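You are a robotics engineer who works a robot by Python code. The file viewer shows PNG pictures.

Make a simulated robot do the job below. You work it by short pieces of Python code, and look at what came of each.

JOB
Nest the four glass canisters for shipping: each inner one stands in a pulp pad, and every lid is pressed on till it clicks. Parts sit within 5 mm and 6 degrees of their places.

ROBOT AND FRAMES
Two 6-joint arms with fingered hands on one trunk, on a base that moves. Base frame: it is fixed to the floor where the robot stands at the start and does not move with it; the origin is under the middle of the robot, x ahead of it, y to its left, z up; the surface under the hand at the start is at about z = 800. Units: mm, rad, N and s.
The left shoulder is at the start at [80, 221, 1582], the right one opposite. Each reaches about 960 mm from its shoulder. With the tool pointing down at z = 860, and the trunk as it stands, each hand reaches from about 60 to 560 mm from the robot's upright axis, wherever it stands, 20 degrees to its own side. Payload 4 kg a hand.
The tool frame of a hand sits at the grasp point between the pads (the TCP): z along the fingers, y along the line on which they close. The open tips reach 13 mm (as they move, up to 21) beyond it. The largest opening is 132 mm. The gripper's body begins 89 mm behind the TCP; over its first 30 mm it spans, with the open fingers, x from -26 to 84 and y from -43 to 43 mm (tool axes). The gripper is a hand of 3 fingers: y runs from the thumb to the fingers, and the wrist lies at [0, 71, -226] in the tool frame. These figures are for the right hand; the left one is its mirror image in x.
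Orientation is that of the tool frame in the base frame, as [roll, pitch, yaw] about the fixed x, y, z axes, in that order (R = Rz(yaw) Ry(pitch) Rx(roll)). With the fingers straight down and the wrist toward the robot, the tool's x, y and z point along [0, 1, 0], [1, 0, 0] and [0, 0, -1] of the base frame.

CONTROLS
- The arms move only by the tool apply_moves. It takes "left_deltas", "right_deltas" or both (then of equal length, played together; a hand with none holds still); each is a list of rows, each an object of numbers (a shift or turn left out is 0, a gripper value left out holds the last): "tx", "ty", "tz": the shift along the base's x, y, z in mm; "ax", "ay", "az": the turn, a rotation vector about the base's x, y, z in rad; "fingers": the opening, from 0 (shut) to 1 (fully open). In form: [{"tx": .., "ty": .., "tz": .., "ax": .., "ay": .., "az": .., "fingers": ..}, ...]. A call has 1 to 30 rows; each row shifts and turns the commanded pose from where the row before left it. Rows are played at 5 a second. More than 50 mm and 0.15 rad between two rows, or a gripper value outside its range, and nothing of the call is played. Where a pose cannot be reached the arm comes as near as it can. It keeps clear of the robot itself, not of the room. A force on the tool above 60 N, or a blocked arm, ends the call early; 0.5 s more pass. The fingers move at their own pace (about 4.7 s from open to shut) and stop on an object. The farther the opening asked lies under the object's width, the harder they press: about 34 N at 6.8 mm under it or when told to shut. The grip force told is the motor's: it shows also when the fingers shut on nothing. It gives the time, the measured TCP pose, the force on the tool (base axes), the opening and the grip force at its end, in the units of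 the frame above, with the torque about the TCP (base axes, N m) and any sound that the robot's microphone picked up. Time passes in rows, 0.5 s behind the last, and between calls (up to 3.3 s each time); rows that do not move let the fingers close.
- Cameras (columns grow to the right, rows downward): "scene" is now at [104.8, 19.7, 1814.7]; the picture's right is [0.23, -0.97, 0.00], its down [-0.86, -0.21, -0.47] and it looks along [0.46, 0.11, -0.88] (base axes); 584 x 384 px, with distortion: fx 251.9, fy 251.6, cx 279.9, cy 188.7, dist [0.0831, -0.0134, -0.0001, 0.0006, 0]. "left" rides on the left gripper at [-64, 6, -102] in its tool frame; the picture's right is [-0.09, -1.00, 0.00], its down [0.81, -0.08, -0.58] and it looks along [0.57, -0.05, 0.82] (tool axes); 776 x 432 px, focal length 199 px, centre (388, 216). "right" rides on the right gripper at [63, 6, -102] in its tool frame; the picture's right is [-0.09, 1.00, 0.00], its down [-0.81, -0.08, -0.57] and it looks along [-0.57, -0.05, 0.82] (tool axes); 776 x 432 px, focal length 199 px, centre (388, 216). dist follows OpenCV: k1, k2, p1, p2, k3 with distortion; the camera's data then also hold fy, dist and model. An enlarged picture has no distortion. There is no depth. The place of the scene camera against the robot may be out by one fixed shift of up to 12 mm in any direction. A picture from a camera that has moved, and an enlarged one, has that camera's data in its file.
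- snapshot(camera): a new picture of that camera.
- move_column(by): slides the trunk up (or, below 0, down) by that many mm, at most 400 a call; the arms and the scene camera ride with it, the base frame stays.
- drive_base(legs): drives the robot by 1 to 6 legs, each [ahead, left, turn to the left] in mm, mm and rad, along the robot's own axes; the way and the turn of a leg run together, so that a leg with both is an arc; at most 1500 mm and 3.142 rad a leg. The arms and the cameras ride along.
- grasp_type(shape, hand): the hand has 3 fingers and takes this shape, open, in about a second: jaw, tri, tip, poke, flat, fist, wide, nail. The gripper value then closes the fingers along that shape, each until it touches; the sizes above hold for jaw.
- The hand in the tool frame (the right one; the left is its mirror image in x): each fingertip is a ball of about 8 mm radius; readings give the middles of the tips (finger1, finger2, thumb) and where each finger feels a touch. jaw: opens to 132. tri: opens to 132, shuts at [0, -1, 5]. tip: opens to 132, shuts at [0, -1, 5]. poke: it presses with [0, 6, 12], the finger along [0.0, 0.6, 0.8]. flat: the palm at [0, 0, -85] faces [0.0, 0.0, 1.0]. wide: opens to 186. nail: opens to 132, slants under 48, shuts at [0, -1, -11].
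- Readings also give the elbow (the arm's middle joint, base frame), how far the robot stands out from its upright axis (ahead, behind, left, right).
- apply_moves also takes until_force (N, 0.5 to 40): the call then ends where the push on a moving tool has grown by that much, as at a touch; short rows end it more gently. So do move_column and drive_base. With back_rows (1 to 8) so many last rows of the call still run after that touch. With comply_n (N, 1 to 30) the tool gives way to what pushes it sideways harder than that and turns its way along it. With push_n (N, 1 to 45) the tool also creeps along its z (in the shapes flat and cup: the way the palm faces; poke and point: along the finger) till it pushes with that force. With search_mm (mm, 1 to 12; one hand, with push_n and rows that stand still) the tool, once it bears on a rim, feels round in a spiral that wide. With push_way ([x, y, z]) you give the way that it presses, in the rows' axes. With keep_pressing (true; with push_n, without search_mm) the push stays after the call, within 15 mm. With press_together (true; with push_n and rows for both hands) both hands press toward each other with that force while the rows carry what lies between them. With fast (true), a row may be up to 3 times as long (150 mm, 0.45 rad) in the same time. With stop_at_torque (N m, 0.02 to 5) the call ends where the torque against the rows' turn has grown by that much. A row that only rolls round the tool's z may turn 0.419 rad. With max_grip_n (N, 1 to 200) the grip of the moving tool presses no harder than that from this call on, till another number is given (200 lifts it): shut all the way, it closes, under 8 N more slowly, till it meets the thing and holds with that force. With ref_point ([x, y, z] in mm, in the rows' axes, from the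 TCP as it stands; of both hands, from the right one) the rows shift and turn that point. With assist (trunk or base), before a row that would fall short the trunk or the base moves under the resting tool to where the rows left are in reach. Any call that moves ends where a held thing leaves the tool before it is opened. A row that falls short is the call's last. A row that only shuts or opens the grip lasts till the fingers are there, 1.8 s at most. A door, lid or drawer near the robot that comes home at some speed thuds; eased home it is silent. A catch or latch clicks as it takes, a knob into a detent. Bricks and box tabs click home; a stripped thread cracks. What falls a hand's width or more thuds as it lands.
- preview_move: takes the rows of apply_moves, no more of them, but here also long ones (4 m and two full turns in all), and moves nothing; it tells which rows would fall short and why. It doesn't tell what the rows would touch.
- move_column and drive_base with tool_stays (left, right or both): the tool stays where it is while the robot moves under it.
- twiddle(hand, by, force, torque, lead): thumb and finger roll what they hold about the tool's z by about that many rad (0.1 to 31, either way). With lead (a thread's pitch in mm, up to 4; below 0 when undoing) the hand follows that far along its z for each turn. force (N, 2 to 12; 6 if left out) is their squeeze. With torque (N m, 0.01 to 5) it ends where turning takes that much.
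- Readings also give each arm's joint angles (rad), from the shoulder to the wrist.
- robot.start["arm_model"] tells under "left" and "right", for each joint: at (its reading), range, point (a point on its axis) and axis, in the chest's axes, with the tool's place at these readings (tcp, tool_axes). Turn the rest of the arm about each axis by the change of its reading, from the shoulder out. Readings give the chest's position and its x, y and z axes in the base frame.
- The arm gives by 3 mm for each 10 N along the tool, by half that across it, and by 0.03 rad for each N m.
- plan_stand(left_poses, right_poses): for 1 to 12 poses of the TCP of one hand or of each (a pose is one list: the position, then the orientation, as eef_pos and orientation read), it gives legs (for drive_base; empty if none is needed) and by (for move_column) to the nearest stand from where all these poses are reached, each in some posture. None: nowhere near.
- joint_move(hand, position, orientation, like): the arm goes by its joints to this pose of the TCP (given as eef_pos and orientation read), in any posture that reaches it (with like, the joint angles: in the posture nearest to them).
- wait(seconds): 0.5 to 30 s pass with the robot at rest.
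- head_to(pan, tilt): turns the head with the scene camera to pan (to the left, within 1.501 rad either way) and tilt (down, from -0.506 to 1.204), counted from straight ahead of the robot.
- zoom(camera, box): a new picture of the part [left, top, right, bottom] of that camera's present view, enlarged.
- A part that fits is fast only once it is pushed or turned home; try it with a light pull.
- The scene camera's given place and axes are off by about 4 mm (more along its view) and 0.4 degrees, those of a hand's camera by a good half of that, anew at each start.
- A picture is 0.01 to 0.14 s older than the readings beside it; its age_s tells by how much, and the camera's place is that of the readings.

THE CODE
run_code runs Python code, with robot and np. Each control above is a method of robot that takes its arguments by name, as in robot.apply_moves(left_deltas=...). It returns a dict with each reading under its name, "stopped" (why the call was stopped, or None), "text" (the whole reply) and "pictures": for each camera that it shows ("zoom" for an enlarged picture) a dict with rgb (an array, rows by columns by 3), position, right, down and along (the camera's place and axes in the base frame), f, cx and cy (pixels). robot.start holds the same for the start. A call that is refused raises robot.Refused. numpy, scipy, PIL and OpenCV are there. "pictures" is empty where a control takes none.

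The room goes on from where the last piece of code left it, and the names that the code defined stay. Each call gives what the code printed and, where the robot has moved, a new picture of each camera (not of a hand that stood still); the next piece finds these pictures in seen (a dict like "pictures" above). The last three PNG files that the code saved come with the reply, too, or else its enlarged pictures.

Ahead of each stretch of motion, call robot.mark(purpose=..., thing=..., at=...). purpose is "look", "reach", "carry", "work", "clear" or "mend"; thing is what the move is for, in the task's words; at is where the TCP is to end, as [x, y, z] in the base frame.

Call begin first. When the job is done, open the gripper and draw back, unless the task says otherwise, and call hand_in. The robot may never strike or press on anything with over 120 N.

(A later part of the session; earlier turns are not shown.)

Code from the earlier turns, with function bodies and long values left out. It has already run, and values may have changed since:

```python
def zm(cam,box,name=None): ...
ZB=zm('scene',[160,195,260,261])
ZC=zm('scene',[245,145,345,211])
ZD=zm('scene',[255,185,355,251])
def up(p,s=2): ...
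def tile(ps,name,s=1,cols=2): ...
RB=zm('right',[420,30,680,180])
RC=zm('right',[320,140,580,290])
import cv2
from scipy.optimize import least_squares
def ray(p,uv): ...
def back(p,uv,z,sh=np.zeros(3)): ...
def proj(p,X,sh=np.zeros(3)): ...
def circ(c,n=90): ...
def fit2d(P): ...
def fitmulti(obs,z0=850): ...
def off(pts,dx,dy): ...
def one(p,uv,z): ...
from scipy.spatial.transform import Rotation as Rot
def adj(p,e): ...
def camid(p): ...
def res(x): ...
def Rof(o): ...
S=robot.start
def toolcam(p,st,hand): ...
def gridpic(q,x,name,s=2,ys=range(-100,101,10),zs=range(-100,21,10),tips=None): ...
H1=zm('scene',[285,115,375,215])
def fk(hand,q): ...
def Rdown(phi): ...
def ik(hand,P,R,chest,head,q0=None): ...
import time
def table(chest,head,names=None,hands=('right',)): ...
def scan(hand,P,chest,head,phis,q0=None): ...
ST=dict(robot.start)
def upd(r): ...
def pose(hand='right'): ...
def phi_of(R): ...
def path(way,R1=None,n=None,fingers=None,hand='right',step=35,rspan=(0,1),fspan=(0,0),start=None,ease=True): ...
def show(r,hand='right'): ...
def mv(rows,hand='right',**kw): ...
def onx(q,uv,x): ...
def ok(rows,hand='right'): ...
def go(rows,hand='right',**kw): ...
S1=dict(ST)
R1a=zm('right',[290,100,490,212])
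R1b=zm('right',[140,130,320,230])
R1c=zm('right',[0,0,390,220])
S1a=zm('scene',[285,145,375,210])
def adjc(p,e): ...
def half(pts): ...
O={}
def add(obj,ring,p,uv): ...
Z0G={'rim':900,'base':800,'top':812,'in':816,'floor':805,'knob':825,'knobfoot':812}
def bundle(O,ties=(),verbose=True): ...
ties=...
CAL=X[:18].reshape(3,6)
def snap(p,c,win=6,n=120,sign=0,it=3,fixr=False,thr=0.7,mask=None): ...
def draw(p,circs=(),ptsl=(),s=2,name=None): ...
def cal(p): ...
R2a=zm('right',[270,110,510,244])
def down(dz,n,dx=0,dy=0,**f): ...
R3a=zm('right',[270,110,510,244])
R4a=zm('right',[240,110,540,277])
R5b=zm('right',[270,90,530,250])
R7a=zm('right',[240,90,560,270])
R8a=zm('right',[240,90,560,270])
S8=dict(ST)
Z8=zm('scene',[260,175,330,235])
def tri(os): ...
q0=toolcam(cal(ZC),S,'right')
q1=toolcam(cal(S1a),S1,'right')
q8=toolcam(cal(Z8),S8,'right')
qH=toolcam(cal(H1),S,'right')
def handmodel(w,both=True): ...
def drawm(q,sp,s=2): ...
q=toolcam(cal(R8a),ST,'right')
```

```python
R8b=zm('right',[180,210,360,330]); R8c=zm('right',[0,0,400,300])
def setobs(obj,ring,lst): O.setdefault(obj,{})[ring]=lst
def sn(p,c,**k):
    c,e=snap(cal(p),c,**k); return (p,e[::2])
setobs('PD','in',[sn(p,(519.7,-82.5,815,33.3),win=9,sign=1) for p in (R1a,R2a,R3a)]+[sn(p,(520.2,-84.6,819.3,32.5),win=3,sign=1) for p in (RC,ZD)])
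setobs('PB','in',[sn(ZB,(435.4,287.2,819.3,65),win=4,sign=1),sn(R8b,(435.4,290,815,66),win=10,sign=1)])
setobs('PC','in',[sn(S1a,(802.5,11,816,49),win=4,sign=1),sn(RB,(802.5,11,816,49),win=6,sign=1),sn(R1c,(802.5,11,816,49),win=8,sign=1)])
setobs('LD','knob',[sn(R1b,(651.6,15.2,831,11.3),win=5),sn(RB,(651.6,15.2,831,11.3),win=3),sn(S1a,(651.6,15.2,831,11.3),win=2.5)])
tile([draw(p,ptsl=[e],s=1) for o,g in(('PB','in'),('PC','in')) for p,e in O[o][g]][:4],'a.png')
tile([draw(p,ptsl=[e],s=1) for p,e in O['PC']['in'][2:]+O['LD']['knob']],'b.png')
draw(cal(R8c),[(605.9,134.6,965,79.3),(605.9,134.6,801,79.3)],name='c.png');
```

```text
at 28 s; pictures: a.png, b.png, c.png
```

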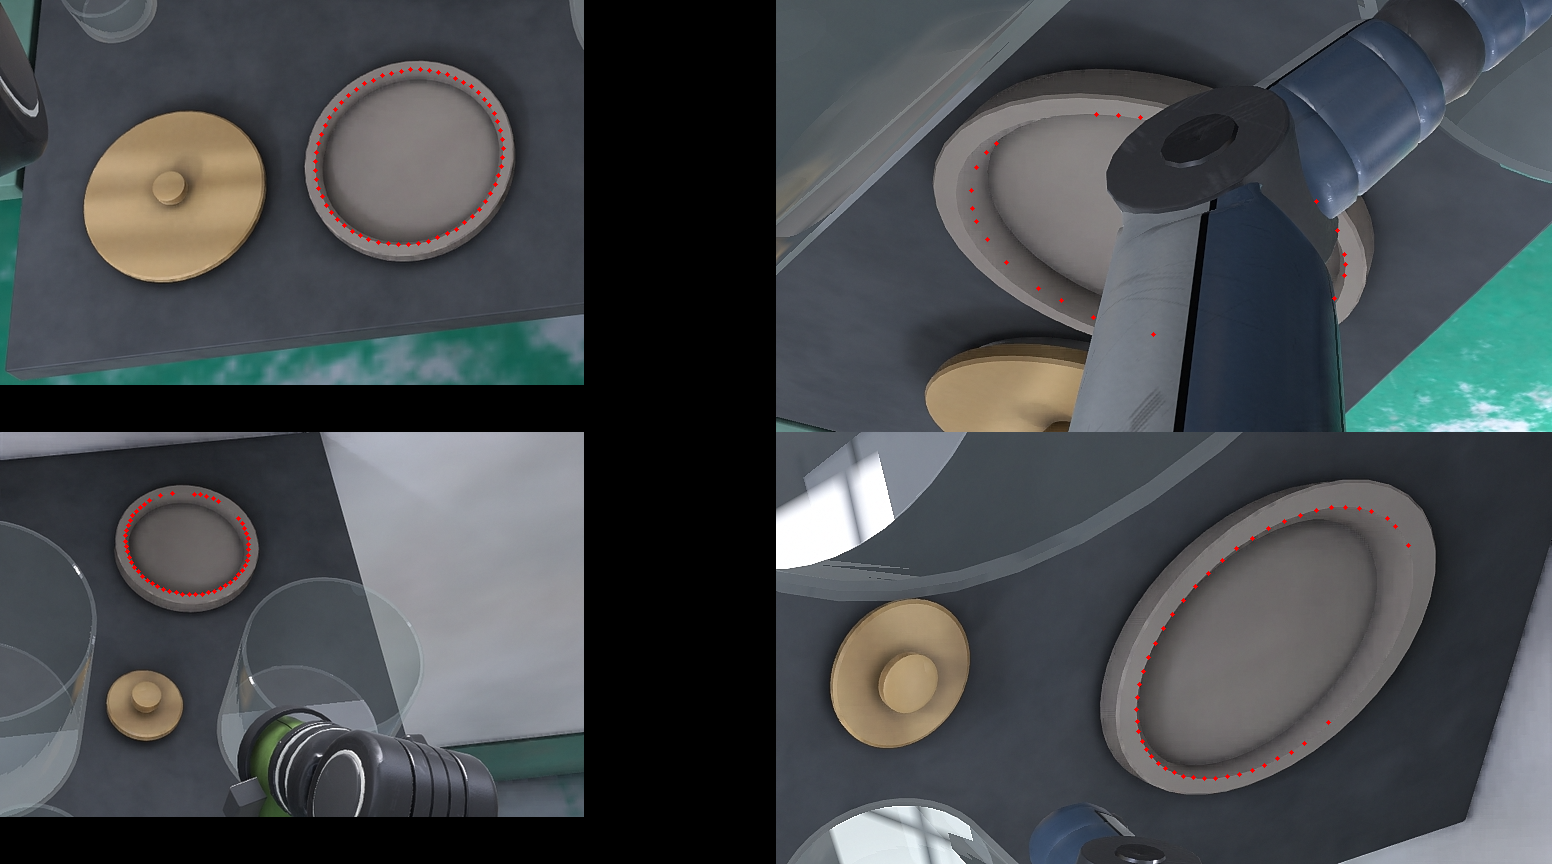

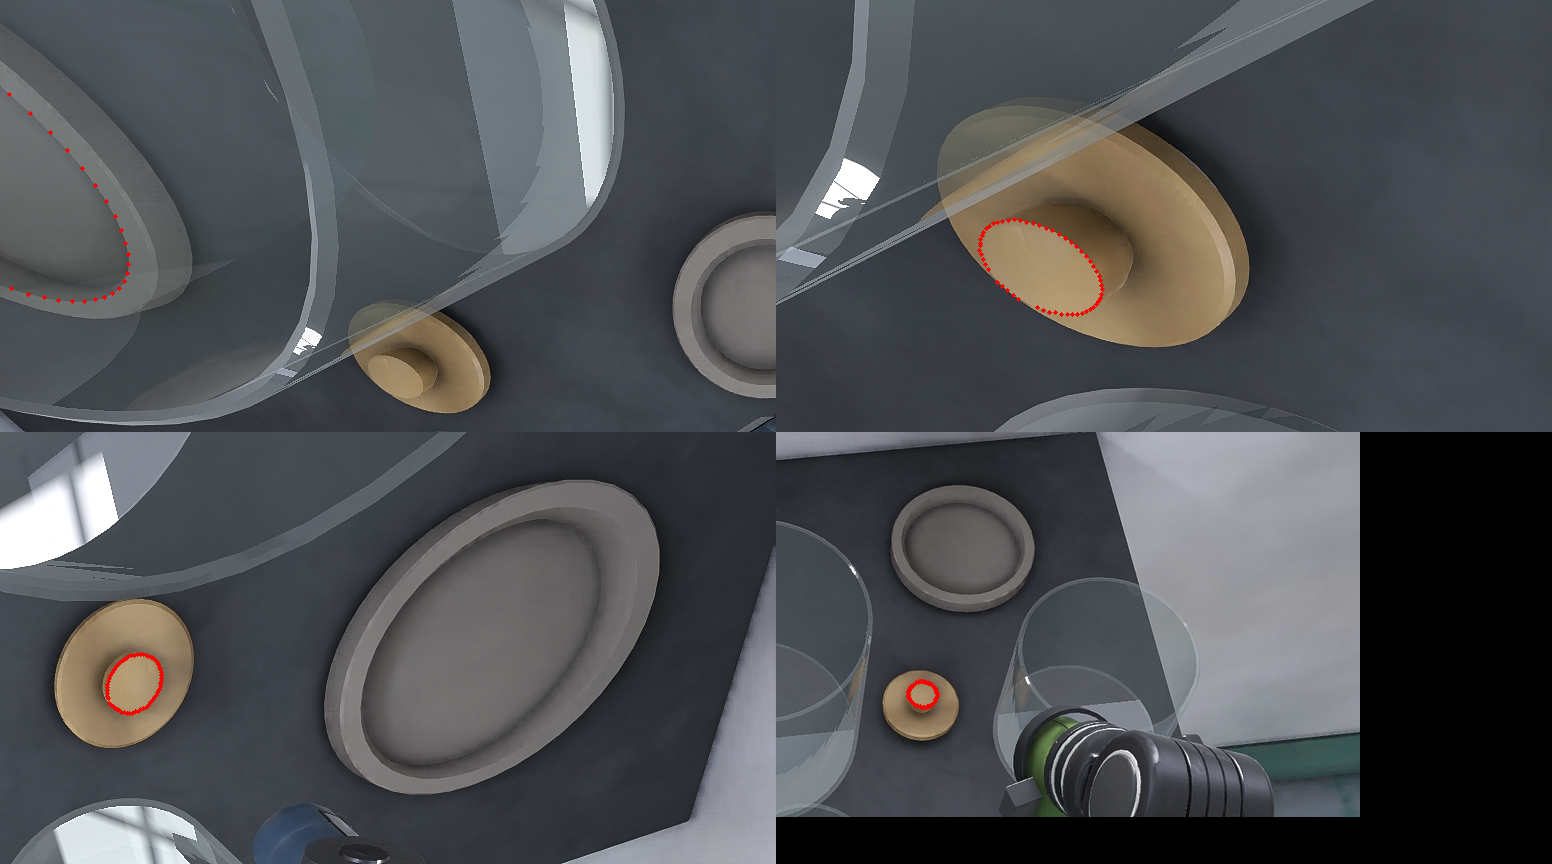

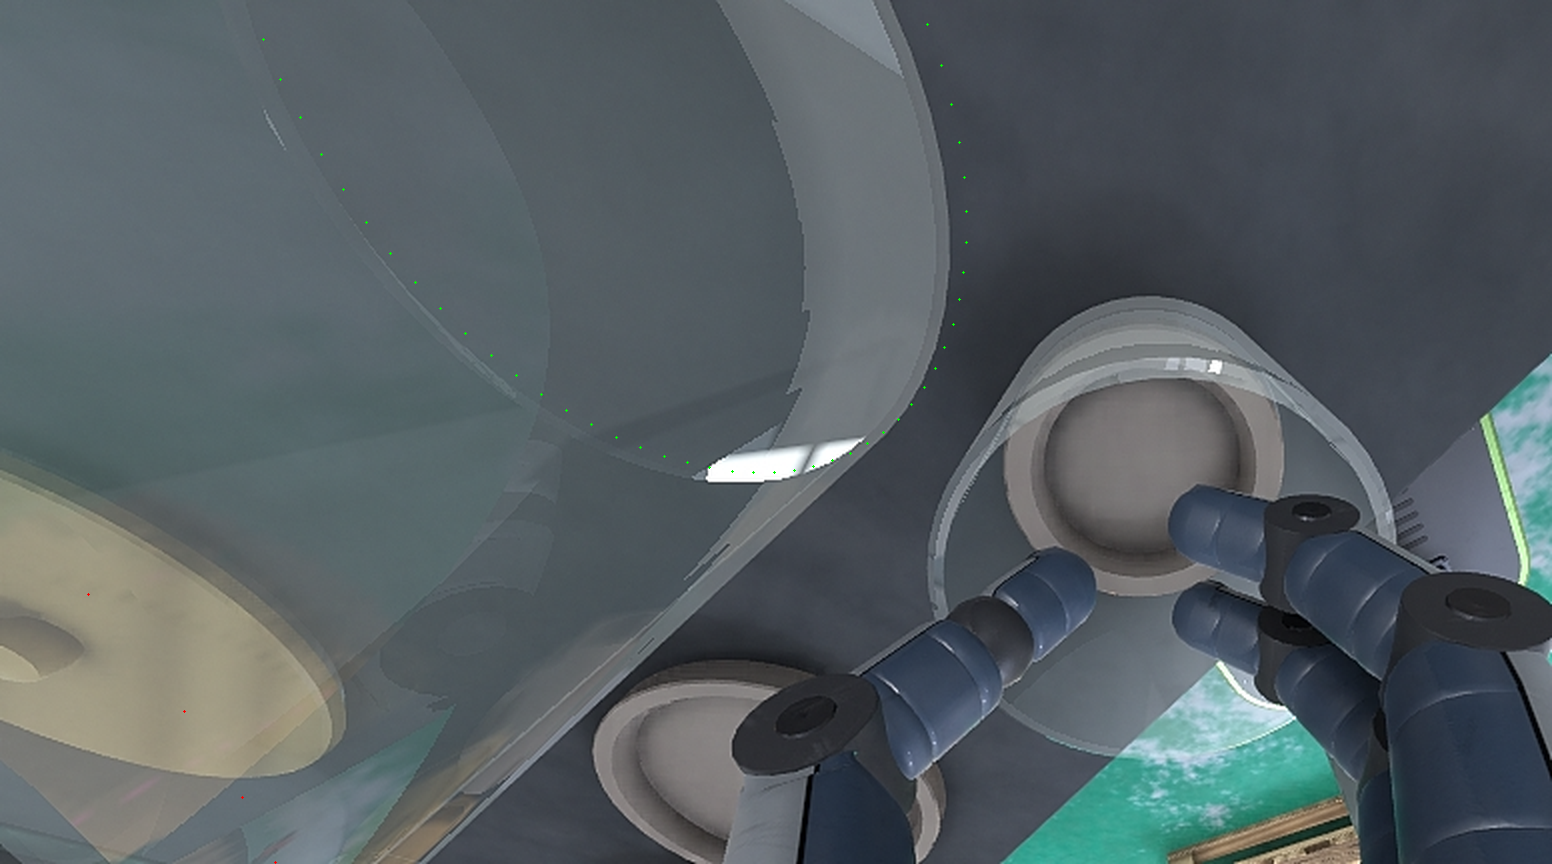

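```python
O['PB']['in'][1]=(R8b,np.array(off([(1075,113),(1000,127),(957,175),(975,235),(1030,287),(1092,318),(1347,262)],776,0),float))
add('C','rim',R5b,half([(368,450),(385,350),(428,285),(600,155),(700,135),(860,168),(930,210),(385,565),(425,635)]))
add('C','base',R5b,half([(715,67),(600,100),(830,100),(545,147),(880,148)]))
add('A','base',R8c,half([(889,0),(930,120),(949,240),(935,345),(905,405)]))
add('LA','top',R8c,half([(0,458),(150,528),(280,640),(333,735),(260,777),(120,755),(0,712)]))
O['LA']['knob']=[O['LA']['knob'][1]]; O['LA'].pop('knob')
O['A']['base']=O['A']['base'][1:]
def pid(p): return tuple(np.round(p['position'],1))
def bundle(O,ties=(),priors=()):
    x0=list(CAL.ravel()); I={}; xs=list(np.tile([1,1,1,.001,.001,.001],3))
    for o in O:
        g=next(iter(O[o])); c,_=fit2d(back(cal(O[o][g][0][0]),O[o][g][0][1],Z0G.get(g,850)))
        I[o]=len(x0); x0+=list(c[:2]); xs+=[1,1]
        for g in O[o]:
            c,_=fit2d(back(*O[o][g][0],Z0G.get(g,850))); I[o,g]=len(x0); x0+=list(c[2:]); xs+=[1,1]
            for p,_ in O[o][g]:
                if pid(p) not in I: I[pid(p)]=len(x0); x0+=[0]*6; xs+=[1,1,1,.001,.001,.001]
    PI=[k for k in I if isinstance(k,tuple) and len(k)==3]
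    def res(x,det=False):
        E=x[:18].reshape(3,6); out=[]
        for o in O:
            for g in O[o]:
                z,rr=x[I[o,g]:I[o,g]+2]
                for p,uv in O[o][g]:
                    q=adjc(p,E[camid(p)]+x[I[pid(p)]:I[pid(p)]+6])
                    P=back(q,uv,z); D=P-[x[I[o]],x[I[o]+1],z]; n=np.linalg.norm(D,axis=1); d=n-rr
                    v=P-q['position']; L=np.linalg.norm(v,axis=1); vr=(v*D).sum(1)/n; w=np.abs(v[:,2])/np.hypot(vr,v[:,2])
                    e=d*w/np.hypot(0.25,L/p['f']*1.0)
                    if det and np.sqrt((e**2).mean())>1.5: print('  resid',o,g,camid(p),np.sqrt((d**2).mean()).round(1))
                    out+=list(e/max(1,len(d)/16)**.5)
        out+=list(E[0,:3]/7)+list(E[0,3:]/0.005)+list(E[1:,:3].ravel()/2)+list(E[1:,3:].ravel()/0.003)
        for k in PI: out+=list(x[I[k]:I[k]+3]/0.6)+list(x[I[k]+3:I[k]+6]/0.0015)
        for a,b,k in ties: out.append((x[I[a]+k]-x[I[b]+k])/0.2)
        for a,k,v,s in priors: out.append((x[I[a]+k]-v)/s)
        return np.array(out)
    r=least_squares(res,np.array(x0),x_scale=np.array(xs),loss='soft_l1',f_scale=1.5,max_nfev=40)
    res(r.x,True)
    print(r.x[:18].reshape(3,6))
    for k in PI: print([float(v) for v in k],r.x[I[k]:I[k]+6])
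    for o in O: print(o,r.x[I[o]:I[o]+2].round(1),{g:tuple(float(v) for v in r.x[I[o,g]:I[o,g]+2].round(1)) for g in O[o]})
    return r.x,I
ties+=[(('PC','in'),('PD','in'),0),(('LC','top'),('LD','top'),0),(('LA','top'),('LD','top'),0),(('LB','top'),('LD','top'),0),(('LC','knob'),('LD','knob'),0),(('LC','knob'),('LD','knob'),1)]
t0=time.time(); X,I=bundle(O,ties); print(time.time()-t0)
```

```text
resid A rim 0 1.3
  resid A rim 1 0.7
  resid LD knobfoot 1 0.7
[[ 3.019  -2.4493  0.1342  0.0001  0.0135  0.0003]
 [-2.2989 -1.2134  1.2829 -0.003   0.001  -0.0004]
 [-0.5398  0.3005 -1.9774  0.0003  0.0002  0.0006]]
[104.8, 19.7, 1814.7] [ 0.0308 -0.034  -0.0427 -0.0002  0.0003  0.0002]
[572.9, 65.6, 1087.6] [-0.1736  0.2267 -0.5277 -0.0003 -0.0004  0.0004]
[531.7, 37.9, 985.2] [-0.0008 -0.3042 -0.1398  0.0001 -0.0002 -0.0002]
[528.9, 29.2, 1018.5] [0.3114 0.2719 0.0272 0.001  0.0003 0.    ]
[449.4, 528.9, 1088.8] [-0.0479  0.0269 -0.1507  0.0001  0.0001  0.0001]
[550.6, -139.8, 984.6] [-0.15   -0.2995  0.9244 -0.0016  0.0008 -0.0003]
[103.4, 18.9, 1814.8] [-0.0095  0.0164  0.0437  0.0002  0.0003 -0.0002]
[549.9, -142.2, 944.7] [-0.7106  0.1044  0.2777 -0.0001 -0.0005 -0.0001]
[551.9, -139.9, 920.9] [ 0.4727 -0.1135 -0.2466 -0.      0.0003  0.    ]
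A [606.8 137. ] {'rim': (965.7, 79.5), 'base': (801.3, 78.1)}
C [474.9  66.6] {'rim': (885.0, 46.1), 'base': (801.3, 45.4)}
D [502.5 547.8] {'rim': (843.1, 29.7)}
B [ 659.9 -102.8] {'base': (801.3, 62.3), 'rim': (924.4, 62.8)}
LB [371.5 444.7] {'top': (813.0, 62.5)}
LA [643.7 433. ] {'top': (813.0, 80.1)}
PD [519.9 -84.8] {'in': (814.1, 33.0), 'floor': (805.3, 29.5), 'top': (812.5, 41.1), 'base': (801.3, 41.1)}
LD [653.5  16.7] {'knob': (826.1, 11.0), 'knobfoot': (813.2, 9.3), 'top': (813.0, 27.9)}
PC [805.2  10.3] {'in': (814.1, 49.8)}
LC [755.8 223.5] {'top': (813.0, 46.0), 'knob': (826.1, 11.0)}
PB [436.8 292.2] {'in': (814.2, 66.9), 'top': (812.5, 74.6)}
10.413713932037354
at 28 s; pictures: none, as the robot has not moved
```

```python
CAL=X[:18].reshape(3,6).copy()
POS={o:X[I[o]:I[o]+2].copy() for o in O}
q=toolcam(cal(R4a),dict(right_eef_pos=[518.7,-85.5,819.2],right_orientation=[3.139,0.001,-0.961]),'right')
print(onx(q,[(78,372)],10),onx(q,[(735,260),(582,173)],22))
def handmodel(w):
    sp=[];nm=[]
    def cap(a,b,r0,r1,name,n=6):
        for t in np.linspace(0,1,n): sp.append(np.r_[np.array(a)*(1-t)+np.array(b)*t,r0*(1-t)+r1*t]); nm.append(name)
    yt=w/2+8.5; W=[17,30,80,132]; yk=np.interp(w,W,[40,44,55.5,56]); yth=np.interp(w,W,[44.3,48,59,57.5]); yd=np.interp(w,W,[29,34,52.3,65.3])
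    for x in(-12,12):
        cap((x,yt,5),(x,yd,-21),8,9.5,'f3'); cap((x,yd,-21),(x,yk,-49),9.5,11,'f2'); cap((x,yk,-49),(x,35,-90),11,11,'f1')
    cap((0,-yt,4),(0,-yth,-47),8,11,'t2'); cap((0,-yth,-47),(0,-35,-90),11,11,'t1')
    cap((0,-20,-112),(0,20,-112),26,26,'palm')
    cap((0,-8,-132),(0,25,-172),34,32,'ring'); cap((0,25,-172),(0,70,-226),32,50,'wrist')
    cap((69,6,-110),(30,0,-130),16,6,'cam'); cap((-38,-8,-132),(-36,-8,-132),12,12,'lug',2)
    return np.array(sp),nm
CAN={'A':(79.8,966.5),'B':(62.8,925.5),'C':(46.2,885.5),'D':(29.7,844.5)}
def clear(t,R,w,cans='AB',pos=None):
    sp,nm=handmodel(w) if np.isscalar(w) else w
    P=sp[:,:3]@R.T+t; out={}
    for k in cans:
        r,h=CAN[k]; rho=np.linalg.norm(P[:,:2]-POS[k],axis=1)
        d=np.hypot(np.maximum(np.abs(rho-(r-1.5))-1.5,0),np.maximum(P[:,2]-h,0))-sp[:,3]
        out[k]=(round(float(d.min()),1),nm[d.argmin()])
    return out
def Rt(ph,a=0,b=0): return Rdown(ph)@Rot.from_rotvec(np.radians([a,b,0])).as_matrix()
hm=handmodel(27)
for lim in (0,5,10,15):
  print('lean up to',lim)
  for ph in range(-170,-20,10):
    best=None
    for a in np.arange(-lim,lim+.1,2.5):
      for b in np.arange(-lim,lim+.1,2.5):
        if np.hypot(a,b)>lim+.1: continue
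        R=Rt(ph,a,b); t=np.r_[POS['LD'],822.5]-R@[0,2,4.5]
        cs=[clear(t+[0,0,dz],R,hm) for dz in(0,20,50,80)]
        m=min(v[0] for c in cs for v in c.values())
        if best is None or m>best[0]: best=(m,float(a),float(b),cs[0])
    if best[0]>2: print('  ',ph,best)
```

```text
[[ 10.  -49.8 -44.1]] [[ 22.   45.  -44. ]
 [ 22.   34.5 -14.4]]
lean up to 0
   -120 (2.8, 0.0, 0.0, {'A': (2.8, 'lug'), 'B': (5.8, 'f2')})
   -110 (3.5, 0.0, 0.0, {'A': (6.9, 't2'), 'B': (3.5, 'f2')})
   -30 (5.1, 0.0, 0.0, {'A': (5.1, 't2'), 'B': (17.7, 'f2')})
lean up to 5
   -130 (5.3, 0.0, -5.0, {'A': (9.8, 'lug'), 'B': (5.3, 'cam')})
   -120 (4.3, 0.0, -2.5, {'A': (6.8, 'lug'), 'B': (4.3, 'f2')})
   -110 (4.6, -2.5, -2.5, {'A': (5.1, 'lug'), 'B': (4.6, 'f2')})
   -100 (2.4, 0.0, -5.0, {'A': (3.3, 't2'), 'B': (2.4, 'f2')})
   -30 (8.9, 0.0, 5.0, {'A': (8.9, 't2'), 'B': (12.6, 'f1')})
lean up to 10
   -170 (3.5, 0.0, -10.0, {'A': (26.4, 'lug'), 'B': (3.5, 'cam')})
   -140 (5.3, -7.5, -5.0, {'A': (5.3, 'lug'), 'B': (5.9, 'cam')})
   -130 (7.0, -5.0, -7.5, {'A': (9.7, 'lug'), 'B': (7.0, 'f2')})
   -120 (5.2, 5.0, 5.0, {'A': (5.2, 'lug'), 'B': (5.8, 'f2')})
   -110 (5.0, -5.0, -7.5, {'A': (7.6, 'lug'), 'B': (5.0, 'f2')})
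   -100 (3.5, -2.5, -7.5, {'A': (3.5, 't2'), 'B': (4.4, 'f2')})
   -40 (5.6, 10.0, 0.0, {'A': (5.6, 't2'), 'B': (8.1, 'f2')})
   -30 (11.0, 7.5, 2.5, {'A': (11.0, 't2'), 'B': (12.9, 'f1')})
lean up to 15
   -170 (6.3, 5.0, -12.5, {'A': (26.9, 'f3'), 'B': (6.3, 'cam')})
   -160 (5.6, 10.0, -10.0, {'A': (24.2, 'lug'), 'B': (5.6, 'cam')})
   -150 (3.9, -12.5, -2.5, {'A': (5.7, 'lug'), 'B': (3.9, 'cam')})
   -140 (10.3, -12.5, -7.5, {'A': (10.3, 'lug'), 'B': (13.8, 'cam')})
   -130 (8.3, -10.0, -10.0, {'A': (11.3, 'lug'), 'B': (8.3, 'f2')})
   -120 (6.7, -10.0, -10.0, {'A': (6.7, 'lug'), 'B': (7.7, 'f2')})
   -110 (6.5, -7.5, -10.0, {'A': (7.3, 'lug'), 'B': (6.5, 'f2')})
   -100 (5.5, -5.0, -12.5, {'A': (5.5, 't2'), 'B': (6.4, 'f2')})
   -90 (2.6, 2.5, -12.5, {'A': (2.9, 't2'), 'B': (2.6, 'f2')})
   -50 (2.2, 12.5, -2.5, {'A': (3.1, 't2'), 'B': (2.2, 'f2')})
   -40 (7.0, 12.5, 0.0, {'A': (7.6, 't2'), 'B': (7.0, 'f1')})
   -30 (13.4, 15.0, 0.0, {'A': (13.9, 't2'), 'B': (13.4, 'palm')})
at 28 s; pictures: none, as the robot has not moved
```

```python
robot.mark(purpose='reach',thing='smallest lid',at=[555,-22,945])
r=go(path([(479,69,915),(505,30,940),(555,-22,945)],Rdown(-113),n=9,fingers=0.175))
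if r and not r['stopped']:
    r=upd(robot.drive_base(legs=[[168,136,0.354]],tool_stays='right')); print(r['text'])
```

```text
stopped: None
  eef_pos [554.9, -22.9, 945.2]
  orientation [-3.138, 0.005, -0.401]
  contact_force [0.6, 0.0, -0.7]
  torque [0.02, 0.03, -0.03]
  width 23.3
  grasp_force 0.1
  fingertips [[12.0, 19.8, 4.4], [-12.2, 20.5, 5.3], [0.1, -21.1, 3.7]]
  joint angles [-0.288, 0.23, 0.0, 1.292, 0.592, -1.108, 2.103]
  * right joints allow a turn about the tool's z of [0.698, -5.411]
time_s: 35.4
left_eef_pos: [345.7, 873.0, 987.1]
left_orientation: [-3.139, 0.002, 1.93]
left_contact_force: [-0.9, 0.3, -0.2]
left_torque: [-0.01, -0.01, 0.04]
left_width: 131.9
left_grasp_force: 0.0
left_shape: jaw
left_fingertips: [[-11.5, 73.9, 4.8], [11.5, 74.3, 5.1], [-0.3, -74.9, 3.5]]
left_joint angles: [0.71, 0.565, 0.0, 0.906, -0.476, -1.991, -0.792]
left_elbow: [251.5, 606.2, 1284.0]
right_eef_pos: [554.0, -21.0, 943.7]
right_orientation: [-3.139, 0.0, -0.393]
right_contact_force: [0.4, 0.9, 0.0]
right_torque: [0.03, -0.01, -0.01]
right_width: 23.3
right_grasp_force: 0.0
right_shape: jaw
right_fingertips: [[12.0, 19.8, 4.4], [-12.2, 20.5, 5.3], [0.1, -21.1, 3.7]]
right_joint angles: [0.654, -0.361, 0.0, 1.906, 0.7, -1.487, 1.628]
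right_elbow: [203.7, 11.0, 1217.4]
trunk travel left (down, up): [-834.0, 6.0]
robot x, y, heading: [141.2, 160.2, 0.356]
stands out: [580.0, 290.0, 649.0, 435.0]
chest position: [141.9, 163.9, 1581.4]
chest axes: [[0.9366, 0.3505, -0.0012], [-0.3505, 0.9366, -0.0005], [0.001, 0.0009, 1.0]]
head pan, tilt: [0.236, 1.073]
at 35 s; pictures: scene, right, left
```

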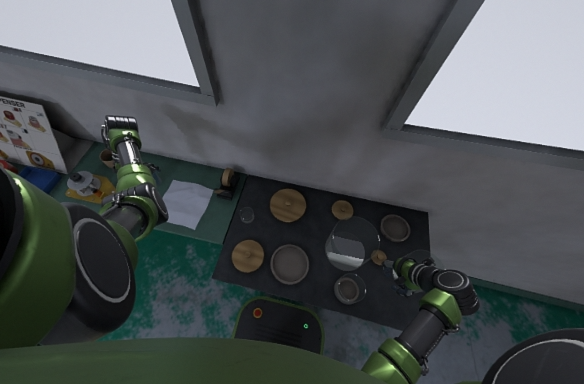

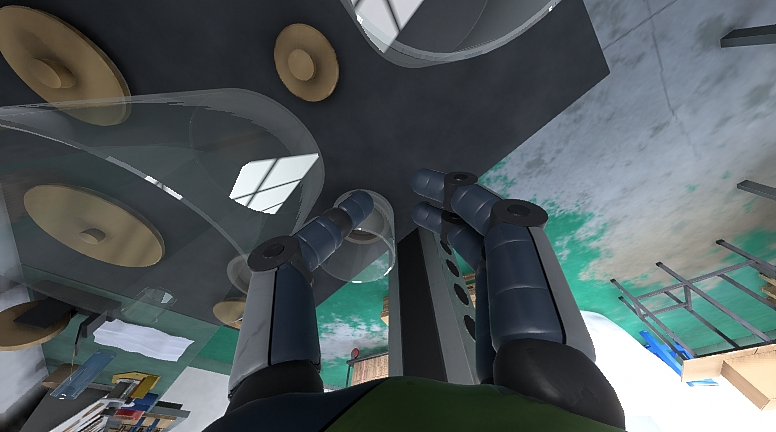

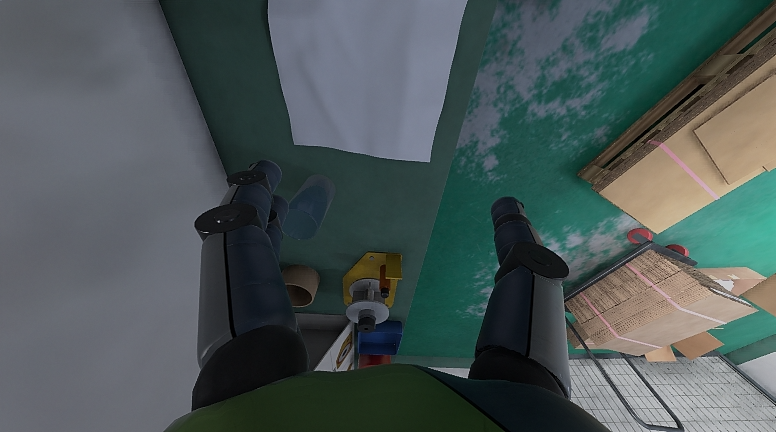

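```python
R9a=zm('right',[230,10,400,115]); R9b=zm('right',[0,0,240,140]); R9c=zm('right',[320,0,580,120]); R9d=zm('right',[0,80,340,280])
print('LDknob',snap(cal(R9a),(*POS['LD'],826.1,11),win=8)[0], 'LCknob',snap(cal(R9b),(*POS['LC'],826.1,11),win=6)[0])
Z9a=zm('scene',[318,195,438,310]); Z9b=zm('scene',[222,180,322,290])
cs=[(*POS[k],CAN[k][1]-1,CAN[k][0]) for k in 'ABCD']+[(*POS[k],826.1,11) for k in('LA','LB','LC','LD')]+[(*POS['PB'],814.1,66.9),(*POS['PC'],814.1,49.8)]
tile([draw(cal(p),cs,s=1) for p in(R9a,R9b,R9c,R9d)],'a.png')
tile([draw(cal(p),cs,s=1) for p in(Z9a,Z9b)],'b.png')
```

```text
LDknob [653.4829  16.794  826.1     10.9515] LCknob [756.1865 224.9661 826.1     10.9804]
at 35 s; pictures: a.png, b.png
```

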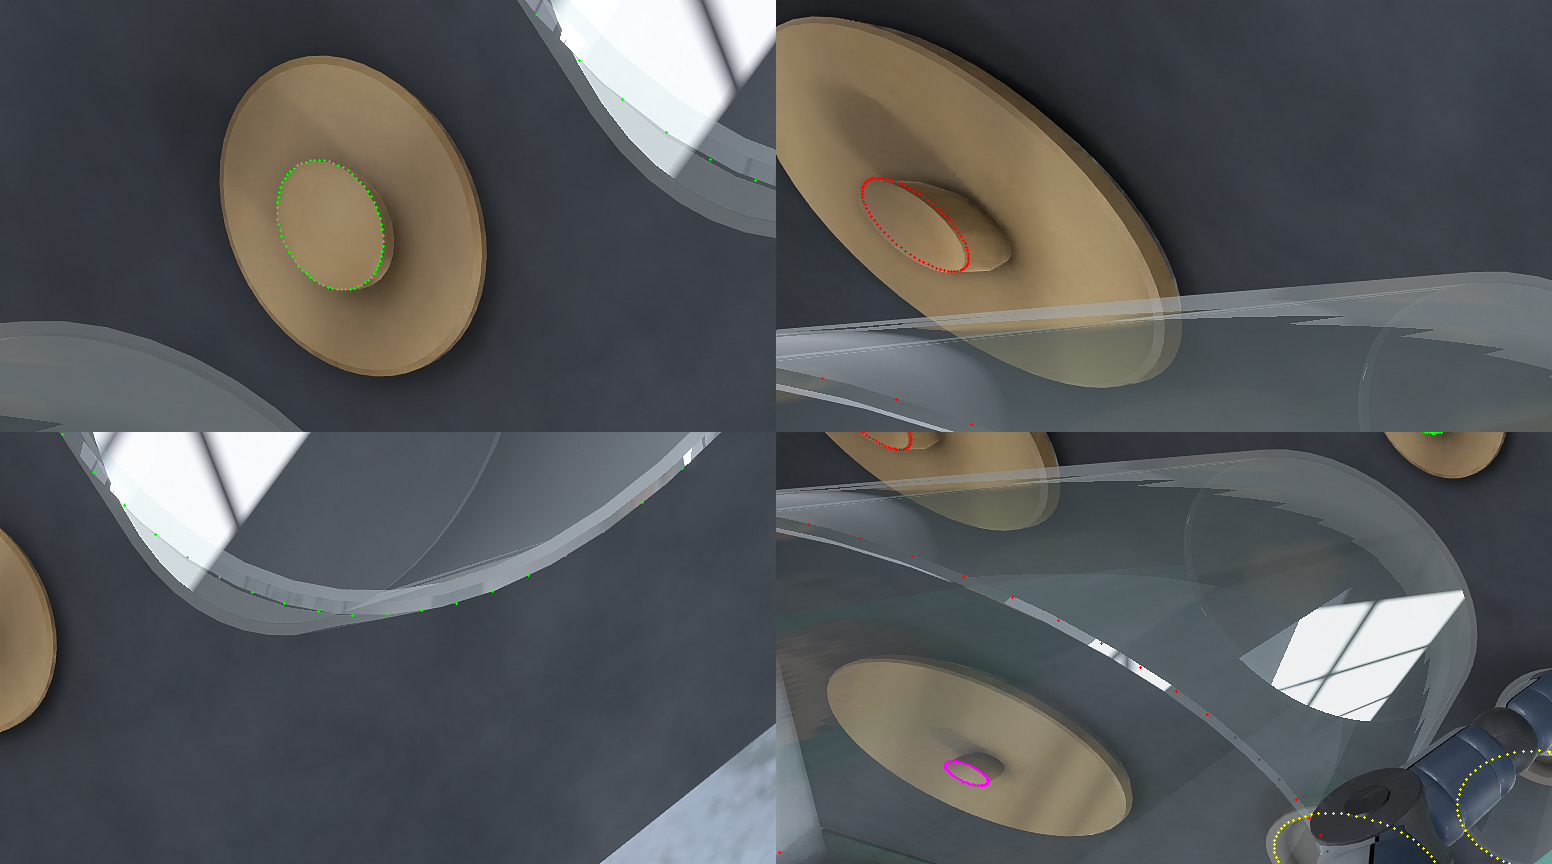

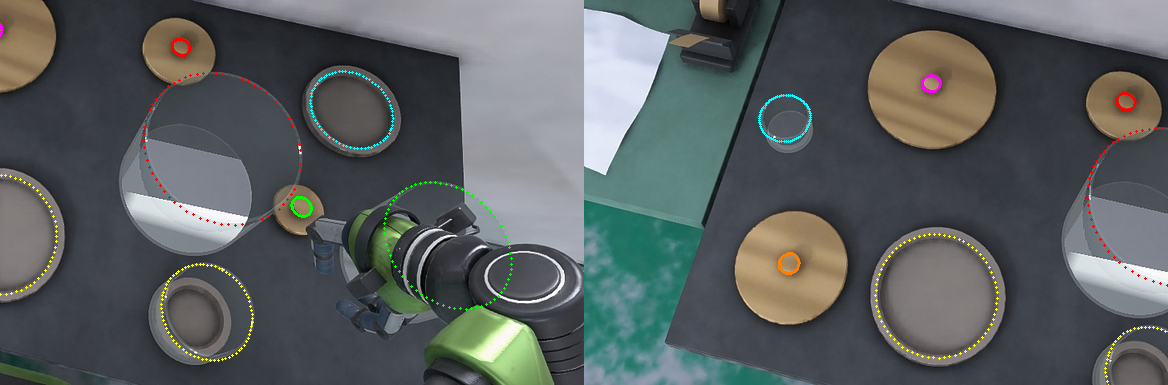

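```python
def sim(rows,w,cans='ABCD',start=None,extra=None):
    t,R=pose() if start is None else start; t=t.copy(); hm=handmodel(w); worst={}
    if extra is not None: hm=(np.r_[hm[0],extra],hm[1]+['load']*len(extra))
    for i,r in enumerate(rows):
        for _ in range(3):
            t=t+np.array([r.get(k,0) for k in('tx','ty','tz')])/3; R=Rot.from_rotvec(np.array([r.get(k,0) for k in('ax','ay','az')])/3).as_matrix()@R
            for k,v in clear(t,R,hm,cans).items():
                if k not in worst or v[0]<worst[k][0]: worst[k]=(*v,i)
    return worst
for ph in(-108,-111,-114,-117,-120):
    Rg=Rdown(ph); g=np.r_[POS['LD'],0]-2*Rg[:,1]
    print(ph,sim(path([(635,11,942),(g[0],g[1],915),(g[0],g[1],826)],Rg,n=12,rspan=(0,.5)),23))
Rg=Rdown(-114); g=np.r_[POS['LD'],0]-2*Rg[:,1]
rows=path([(635,11,942),(g[0],g[1],915),(g[0],g[1],890)],Rg,n=8,rspan=(0,.5))
robot.mark(purpose='reach',thing='smallest lid',at=[float(g[0]),float(g[1]),827])
r=go(rows)
R10=zm('right',[220,80,560,270]); c,e=snap(cal(R10),(*POS['LD'],826.1,11),win=8); print(c,g); draw(cal(R10),cs,[e],name='a.png');
```

```text
-108 {'A': (5.3, 't2', 6), 'B': (4.4, 'f2', 8), 'C': (78.6, 't2', 0), 'D': (473.1, 't2', 11)}
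-111 {'A': (6.7, 'lug', 11), 'B': (4.7, 'f2', 8), 'C': (78.6, 't2', 0), 'D': (474.7, 't2', 11)}
-114 {'A': (5.3, 'lug', 11), 'B': (5.3, 'f2', 8), 'C': (78.6, 't2', 0), 'D': (476.4, 't2', 11)}
-117 {'A': (4.0, 'lug', 11), 'B': (5.9, 'f2', 8), 'C': (78.6, 't2', 0), 'D': (478.1, 't2', 11)}
-120 {'A': (2.8, 'lug', 11), 'B': (6.8, 'f2', 8), 'C': (78.7, 't2', 0), 'D': (480.0, 't2', 11)}
stopped: None
  eef_pos [654.9, 19.1, 891.1]
  orientation [3.14, -0.002, -0.417]
  contact_force [-0.5, -0.1, 1.3]
  torque [0.02, -0.02, 0.01]
  width 23.3
  grasp_force 0.1
  fingertips [[12.0, 19.8, 4.4], [-12.2, 20.5, 5.3], [0.1, -21.1, 3.7]]
  joint angles [0.45, -0.098, 0.0, 1.522, 0.698, -1.248, 1.726]
  * right joints allow a turn about the tool's z of [0.873, -1.396]
[654.7577  16.5803 826.1     10.9114] [654.3548  18.4972   0.    ]
at 38 s; pictures: scene, right, a.png
```

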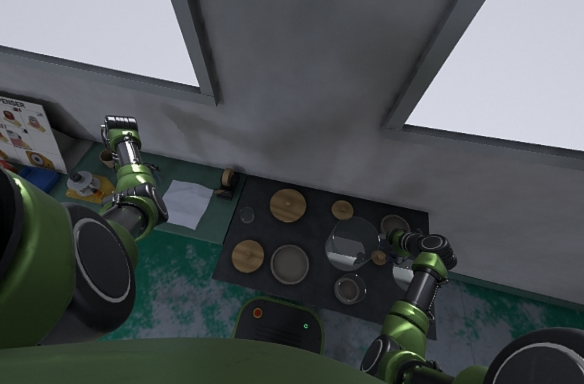

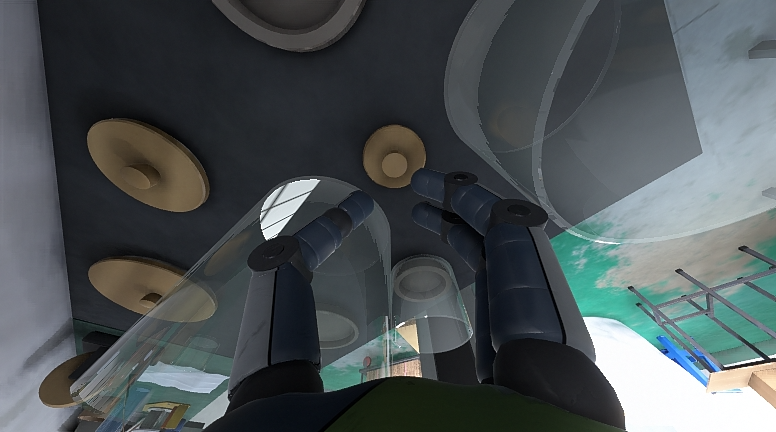

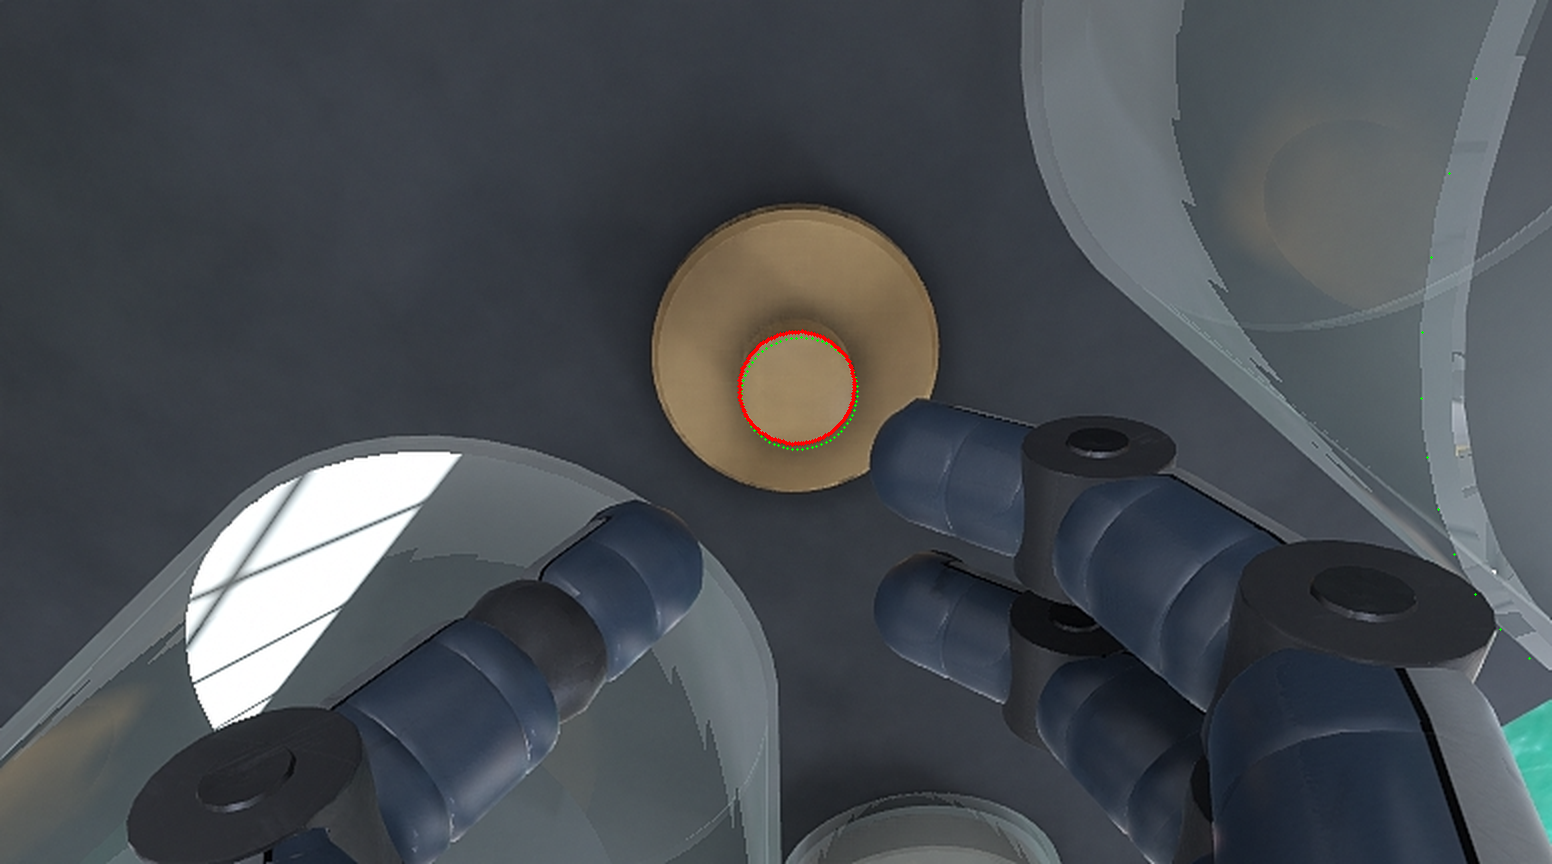

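```python
robot.mark(purpose='reach',thing='smallest lid',at=[655.3,18.5,826.5])
r=go(down(-50,10,.4,-.6)+down(-9,3)+down(-5.5,4),until_force=3)
R11=zm('right',[270,120,510,254]); t,R=pose()
c,e=snap(cal(R11),(654.5,16.6,826.1,11),win=10); print(c, R.T@(c[:3]-t)); draw(cal(R11),[],[e],name='a.png');
```

```text
stopped: stopped in row 17 (right hand): the force on the tool changed by as much as was asked; the commanded pose now lies on the row's line, as far along as the tool got
  eef_pos [655.8, 18.3, 827.1]
  orientation [3.14, -0.002, -0.417]
  contact_force [-1.7, -0.2, 1.3]
  torque [-0.01, -0.02, 0.02]
  width 23.6
  grasp_force 0.0
  fingertips [[12.8, 18.7, 4.2], [-12.0, 19.5, 4.6], [0.1, -21.1, 3.7]]
  joint angles [0.45, -0.037, 0.0, 1.265, 0.75, -1.101, 1.585]
  * right_touch [[11.2, 17.7, 15.2], [-12.4, 18.0, 14.9], [-0.9, -22.1, 13.8]]
  * right joints allow a turn about the tool's z of [0.873, -5.061]
  * stopped in row 17 (right hand) the force on the tool changed by as much as was asked; the commanded pose now lies on the row's line, as far along as the tool got
[654.3587  16.9958 826.1     10.9391] [-0.7916  1.7746  1.0012]
at 42 s; pictures: scene, right, a.png
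```

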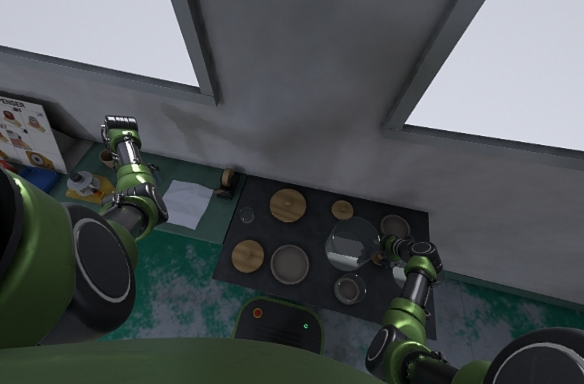

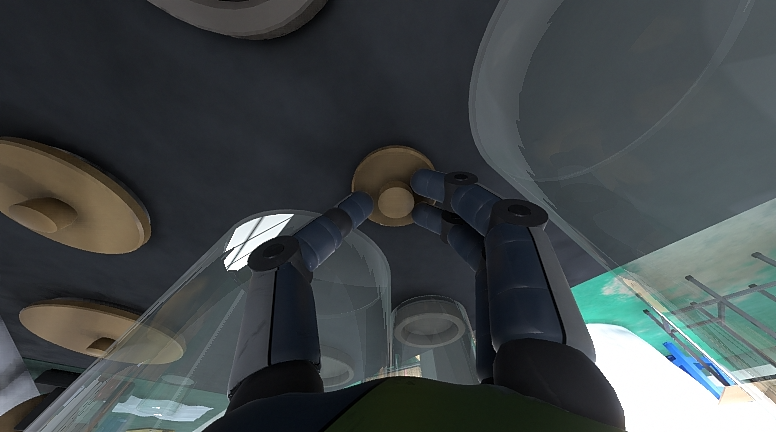

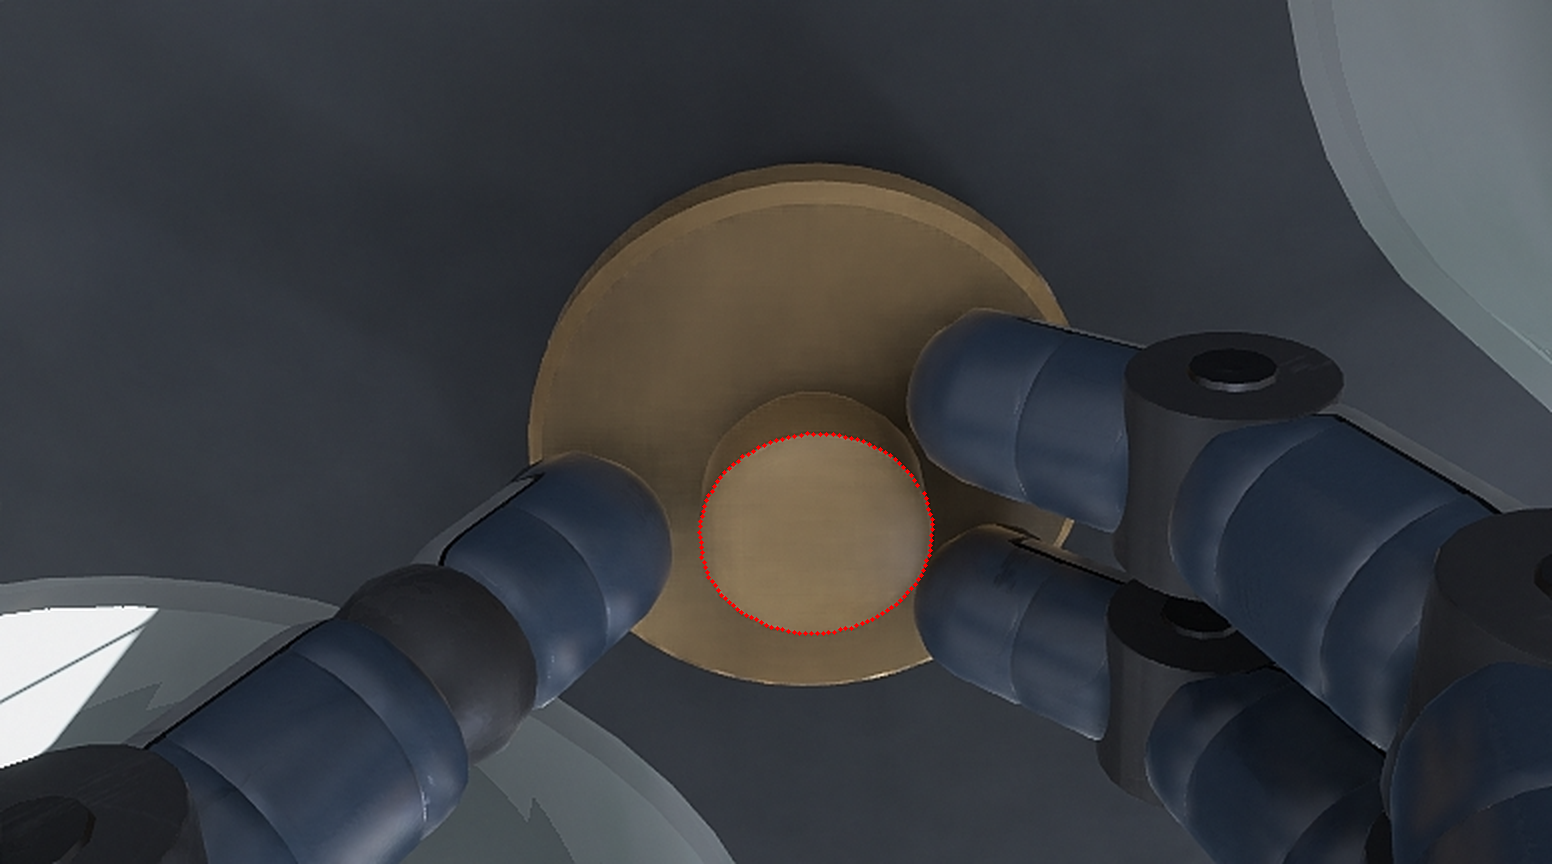

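```python
robot.mark(purpose='reach',thing='smallest lid',at=[655.5,18.4,827.3])
r=mv([dict(tx=-.5,tz=.3,fingers=0.0),dict(),dict(),dict()])
R12=zm('right',[270,120,510,254]); t,R=pose()
c,e=snap(cal(R12),(654.5,16.6,826.1,11),win=14); print(c, R.T@(c[:3]-t)); draw(cal(R12),[],[e],name='a.png');
```

```text
stopped: None
  eef_pos [653.9, 18.0, 828.3]
  orientation [3.14, -0.002, -0.417]
  contact_force [-0.3, -0.3, 0.4]
  torque [0.02, 0.01, -0.02]
  width 15.8
  grasp_force 33.9
  fingertips [[12.6, 14.9, 5.0], [-12.1, 11.6, 4.0], [-0.9, -12.9, 1.9]]
  joint angles [0.454, -0.038, 0.0, 1.265, 0.752, -1.103, 1.583]
  * left_mean force [-0.11, -0.23, 0.11]
  * right_mean force [0.11, -0.03, 0.12]
  * right_touch [[9.4, 11.3, 4.7], [-6.6, 8.9, 4.3], [0.0, -8.7, 2.7]]
  * right joints allow a turn about the tool's z of [0.873, -5.061]
[653.6161  14.6606 826.1     11.054 ] [1.0885 3.1648 2.2072]
at 44 s; pictures: scene, right, a.png
```

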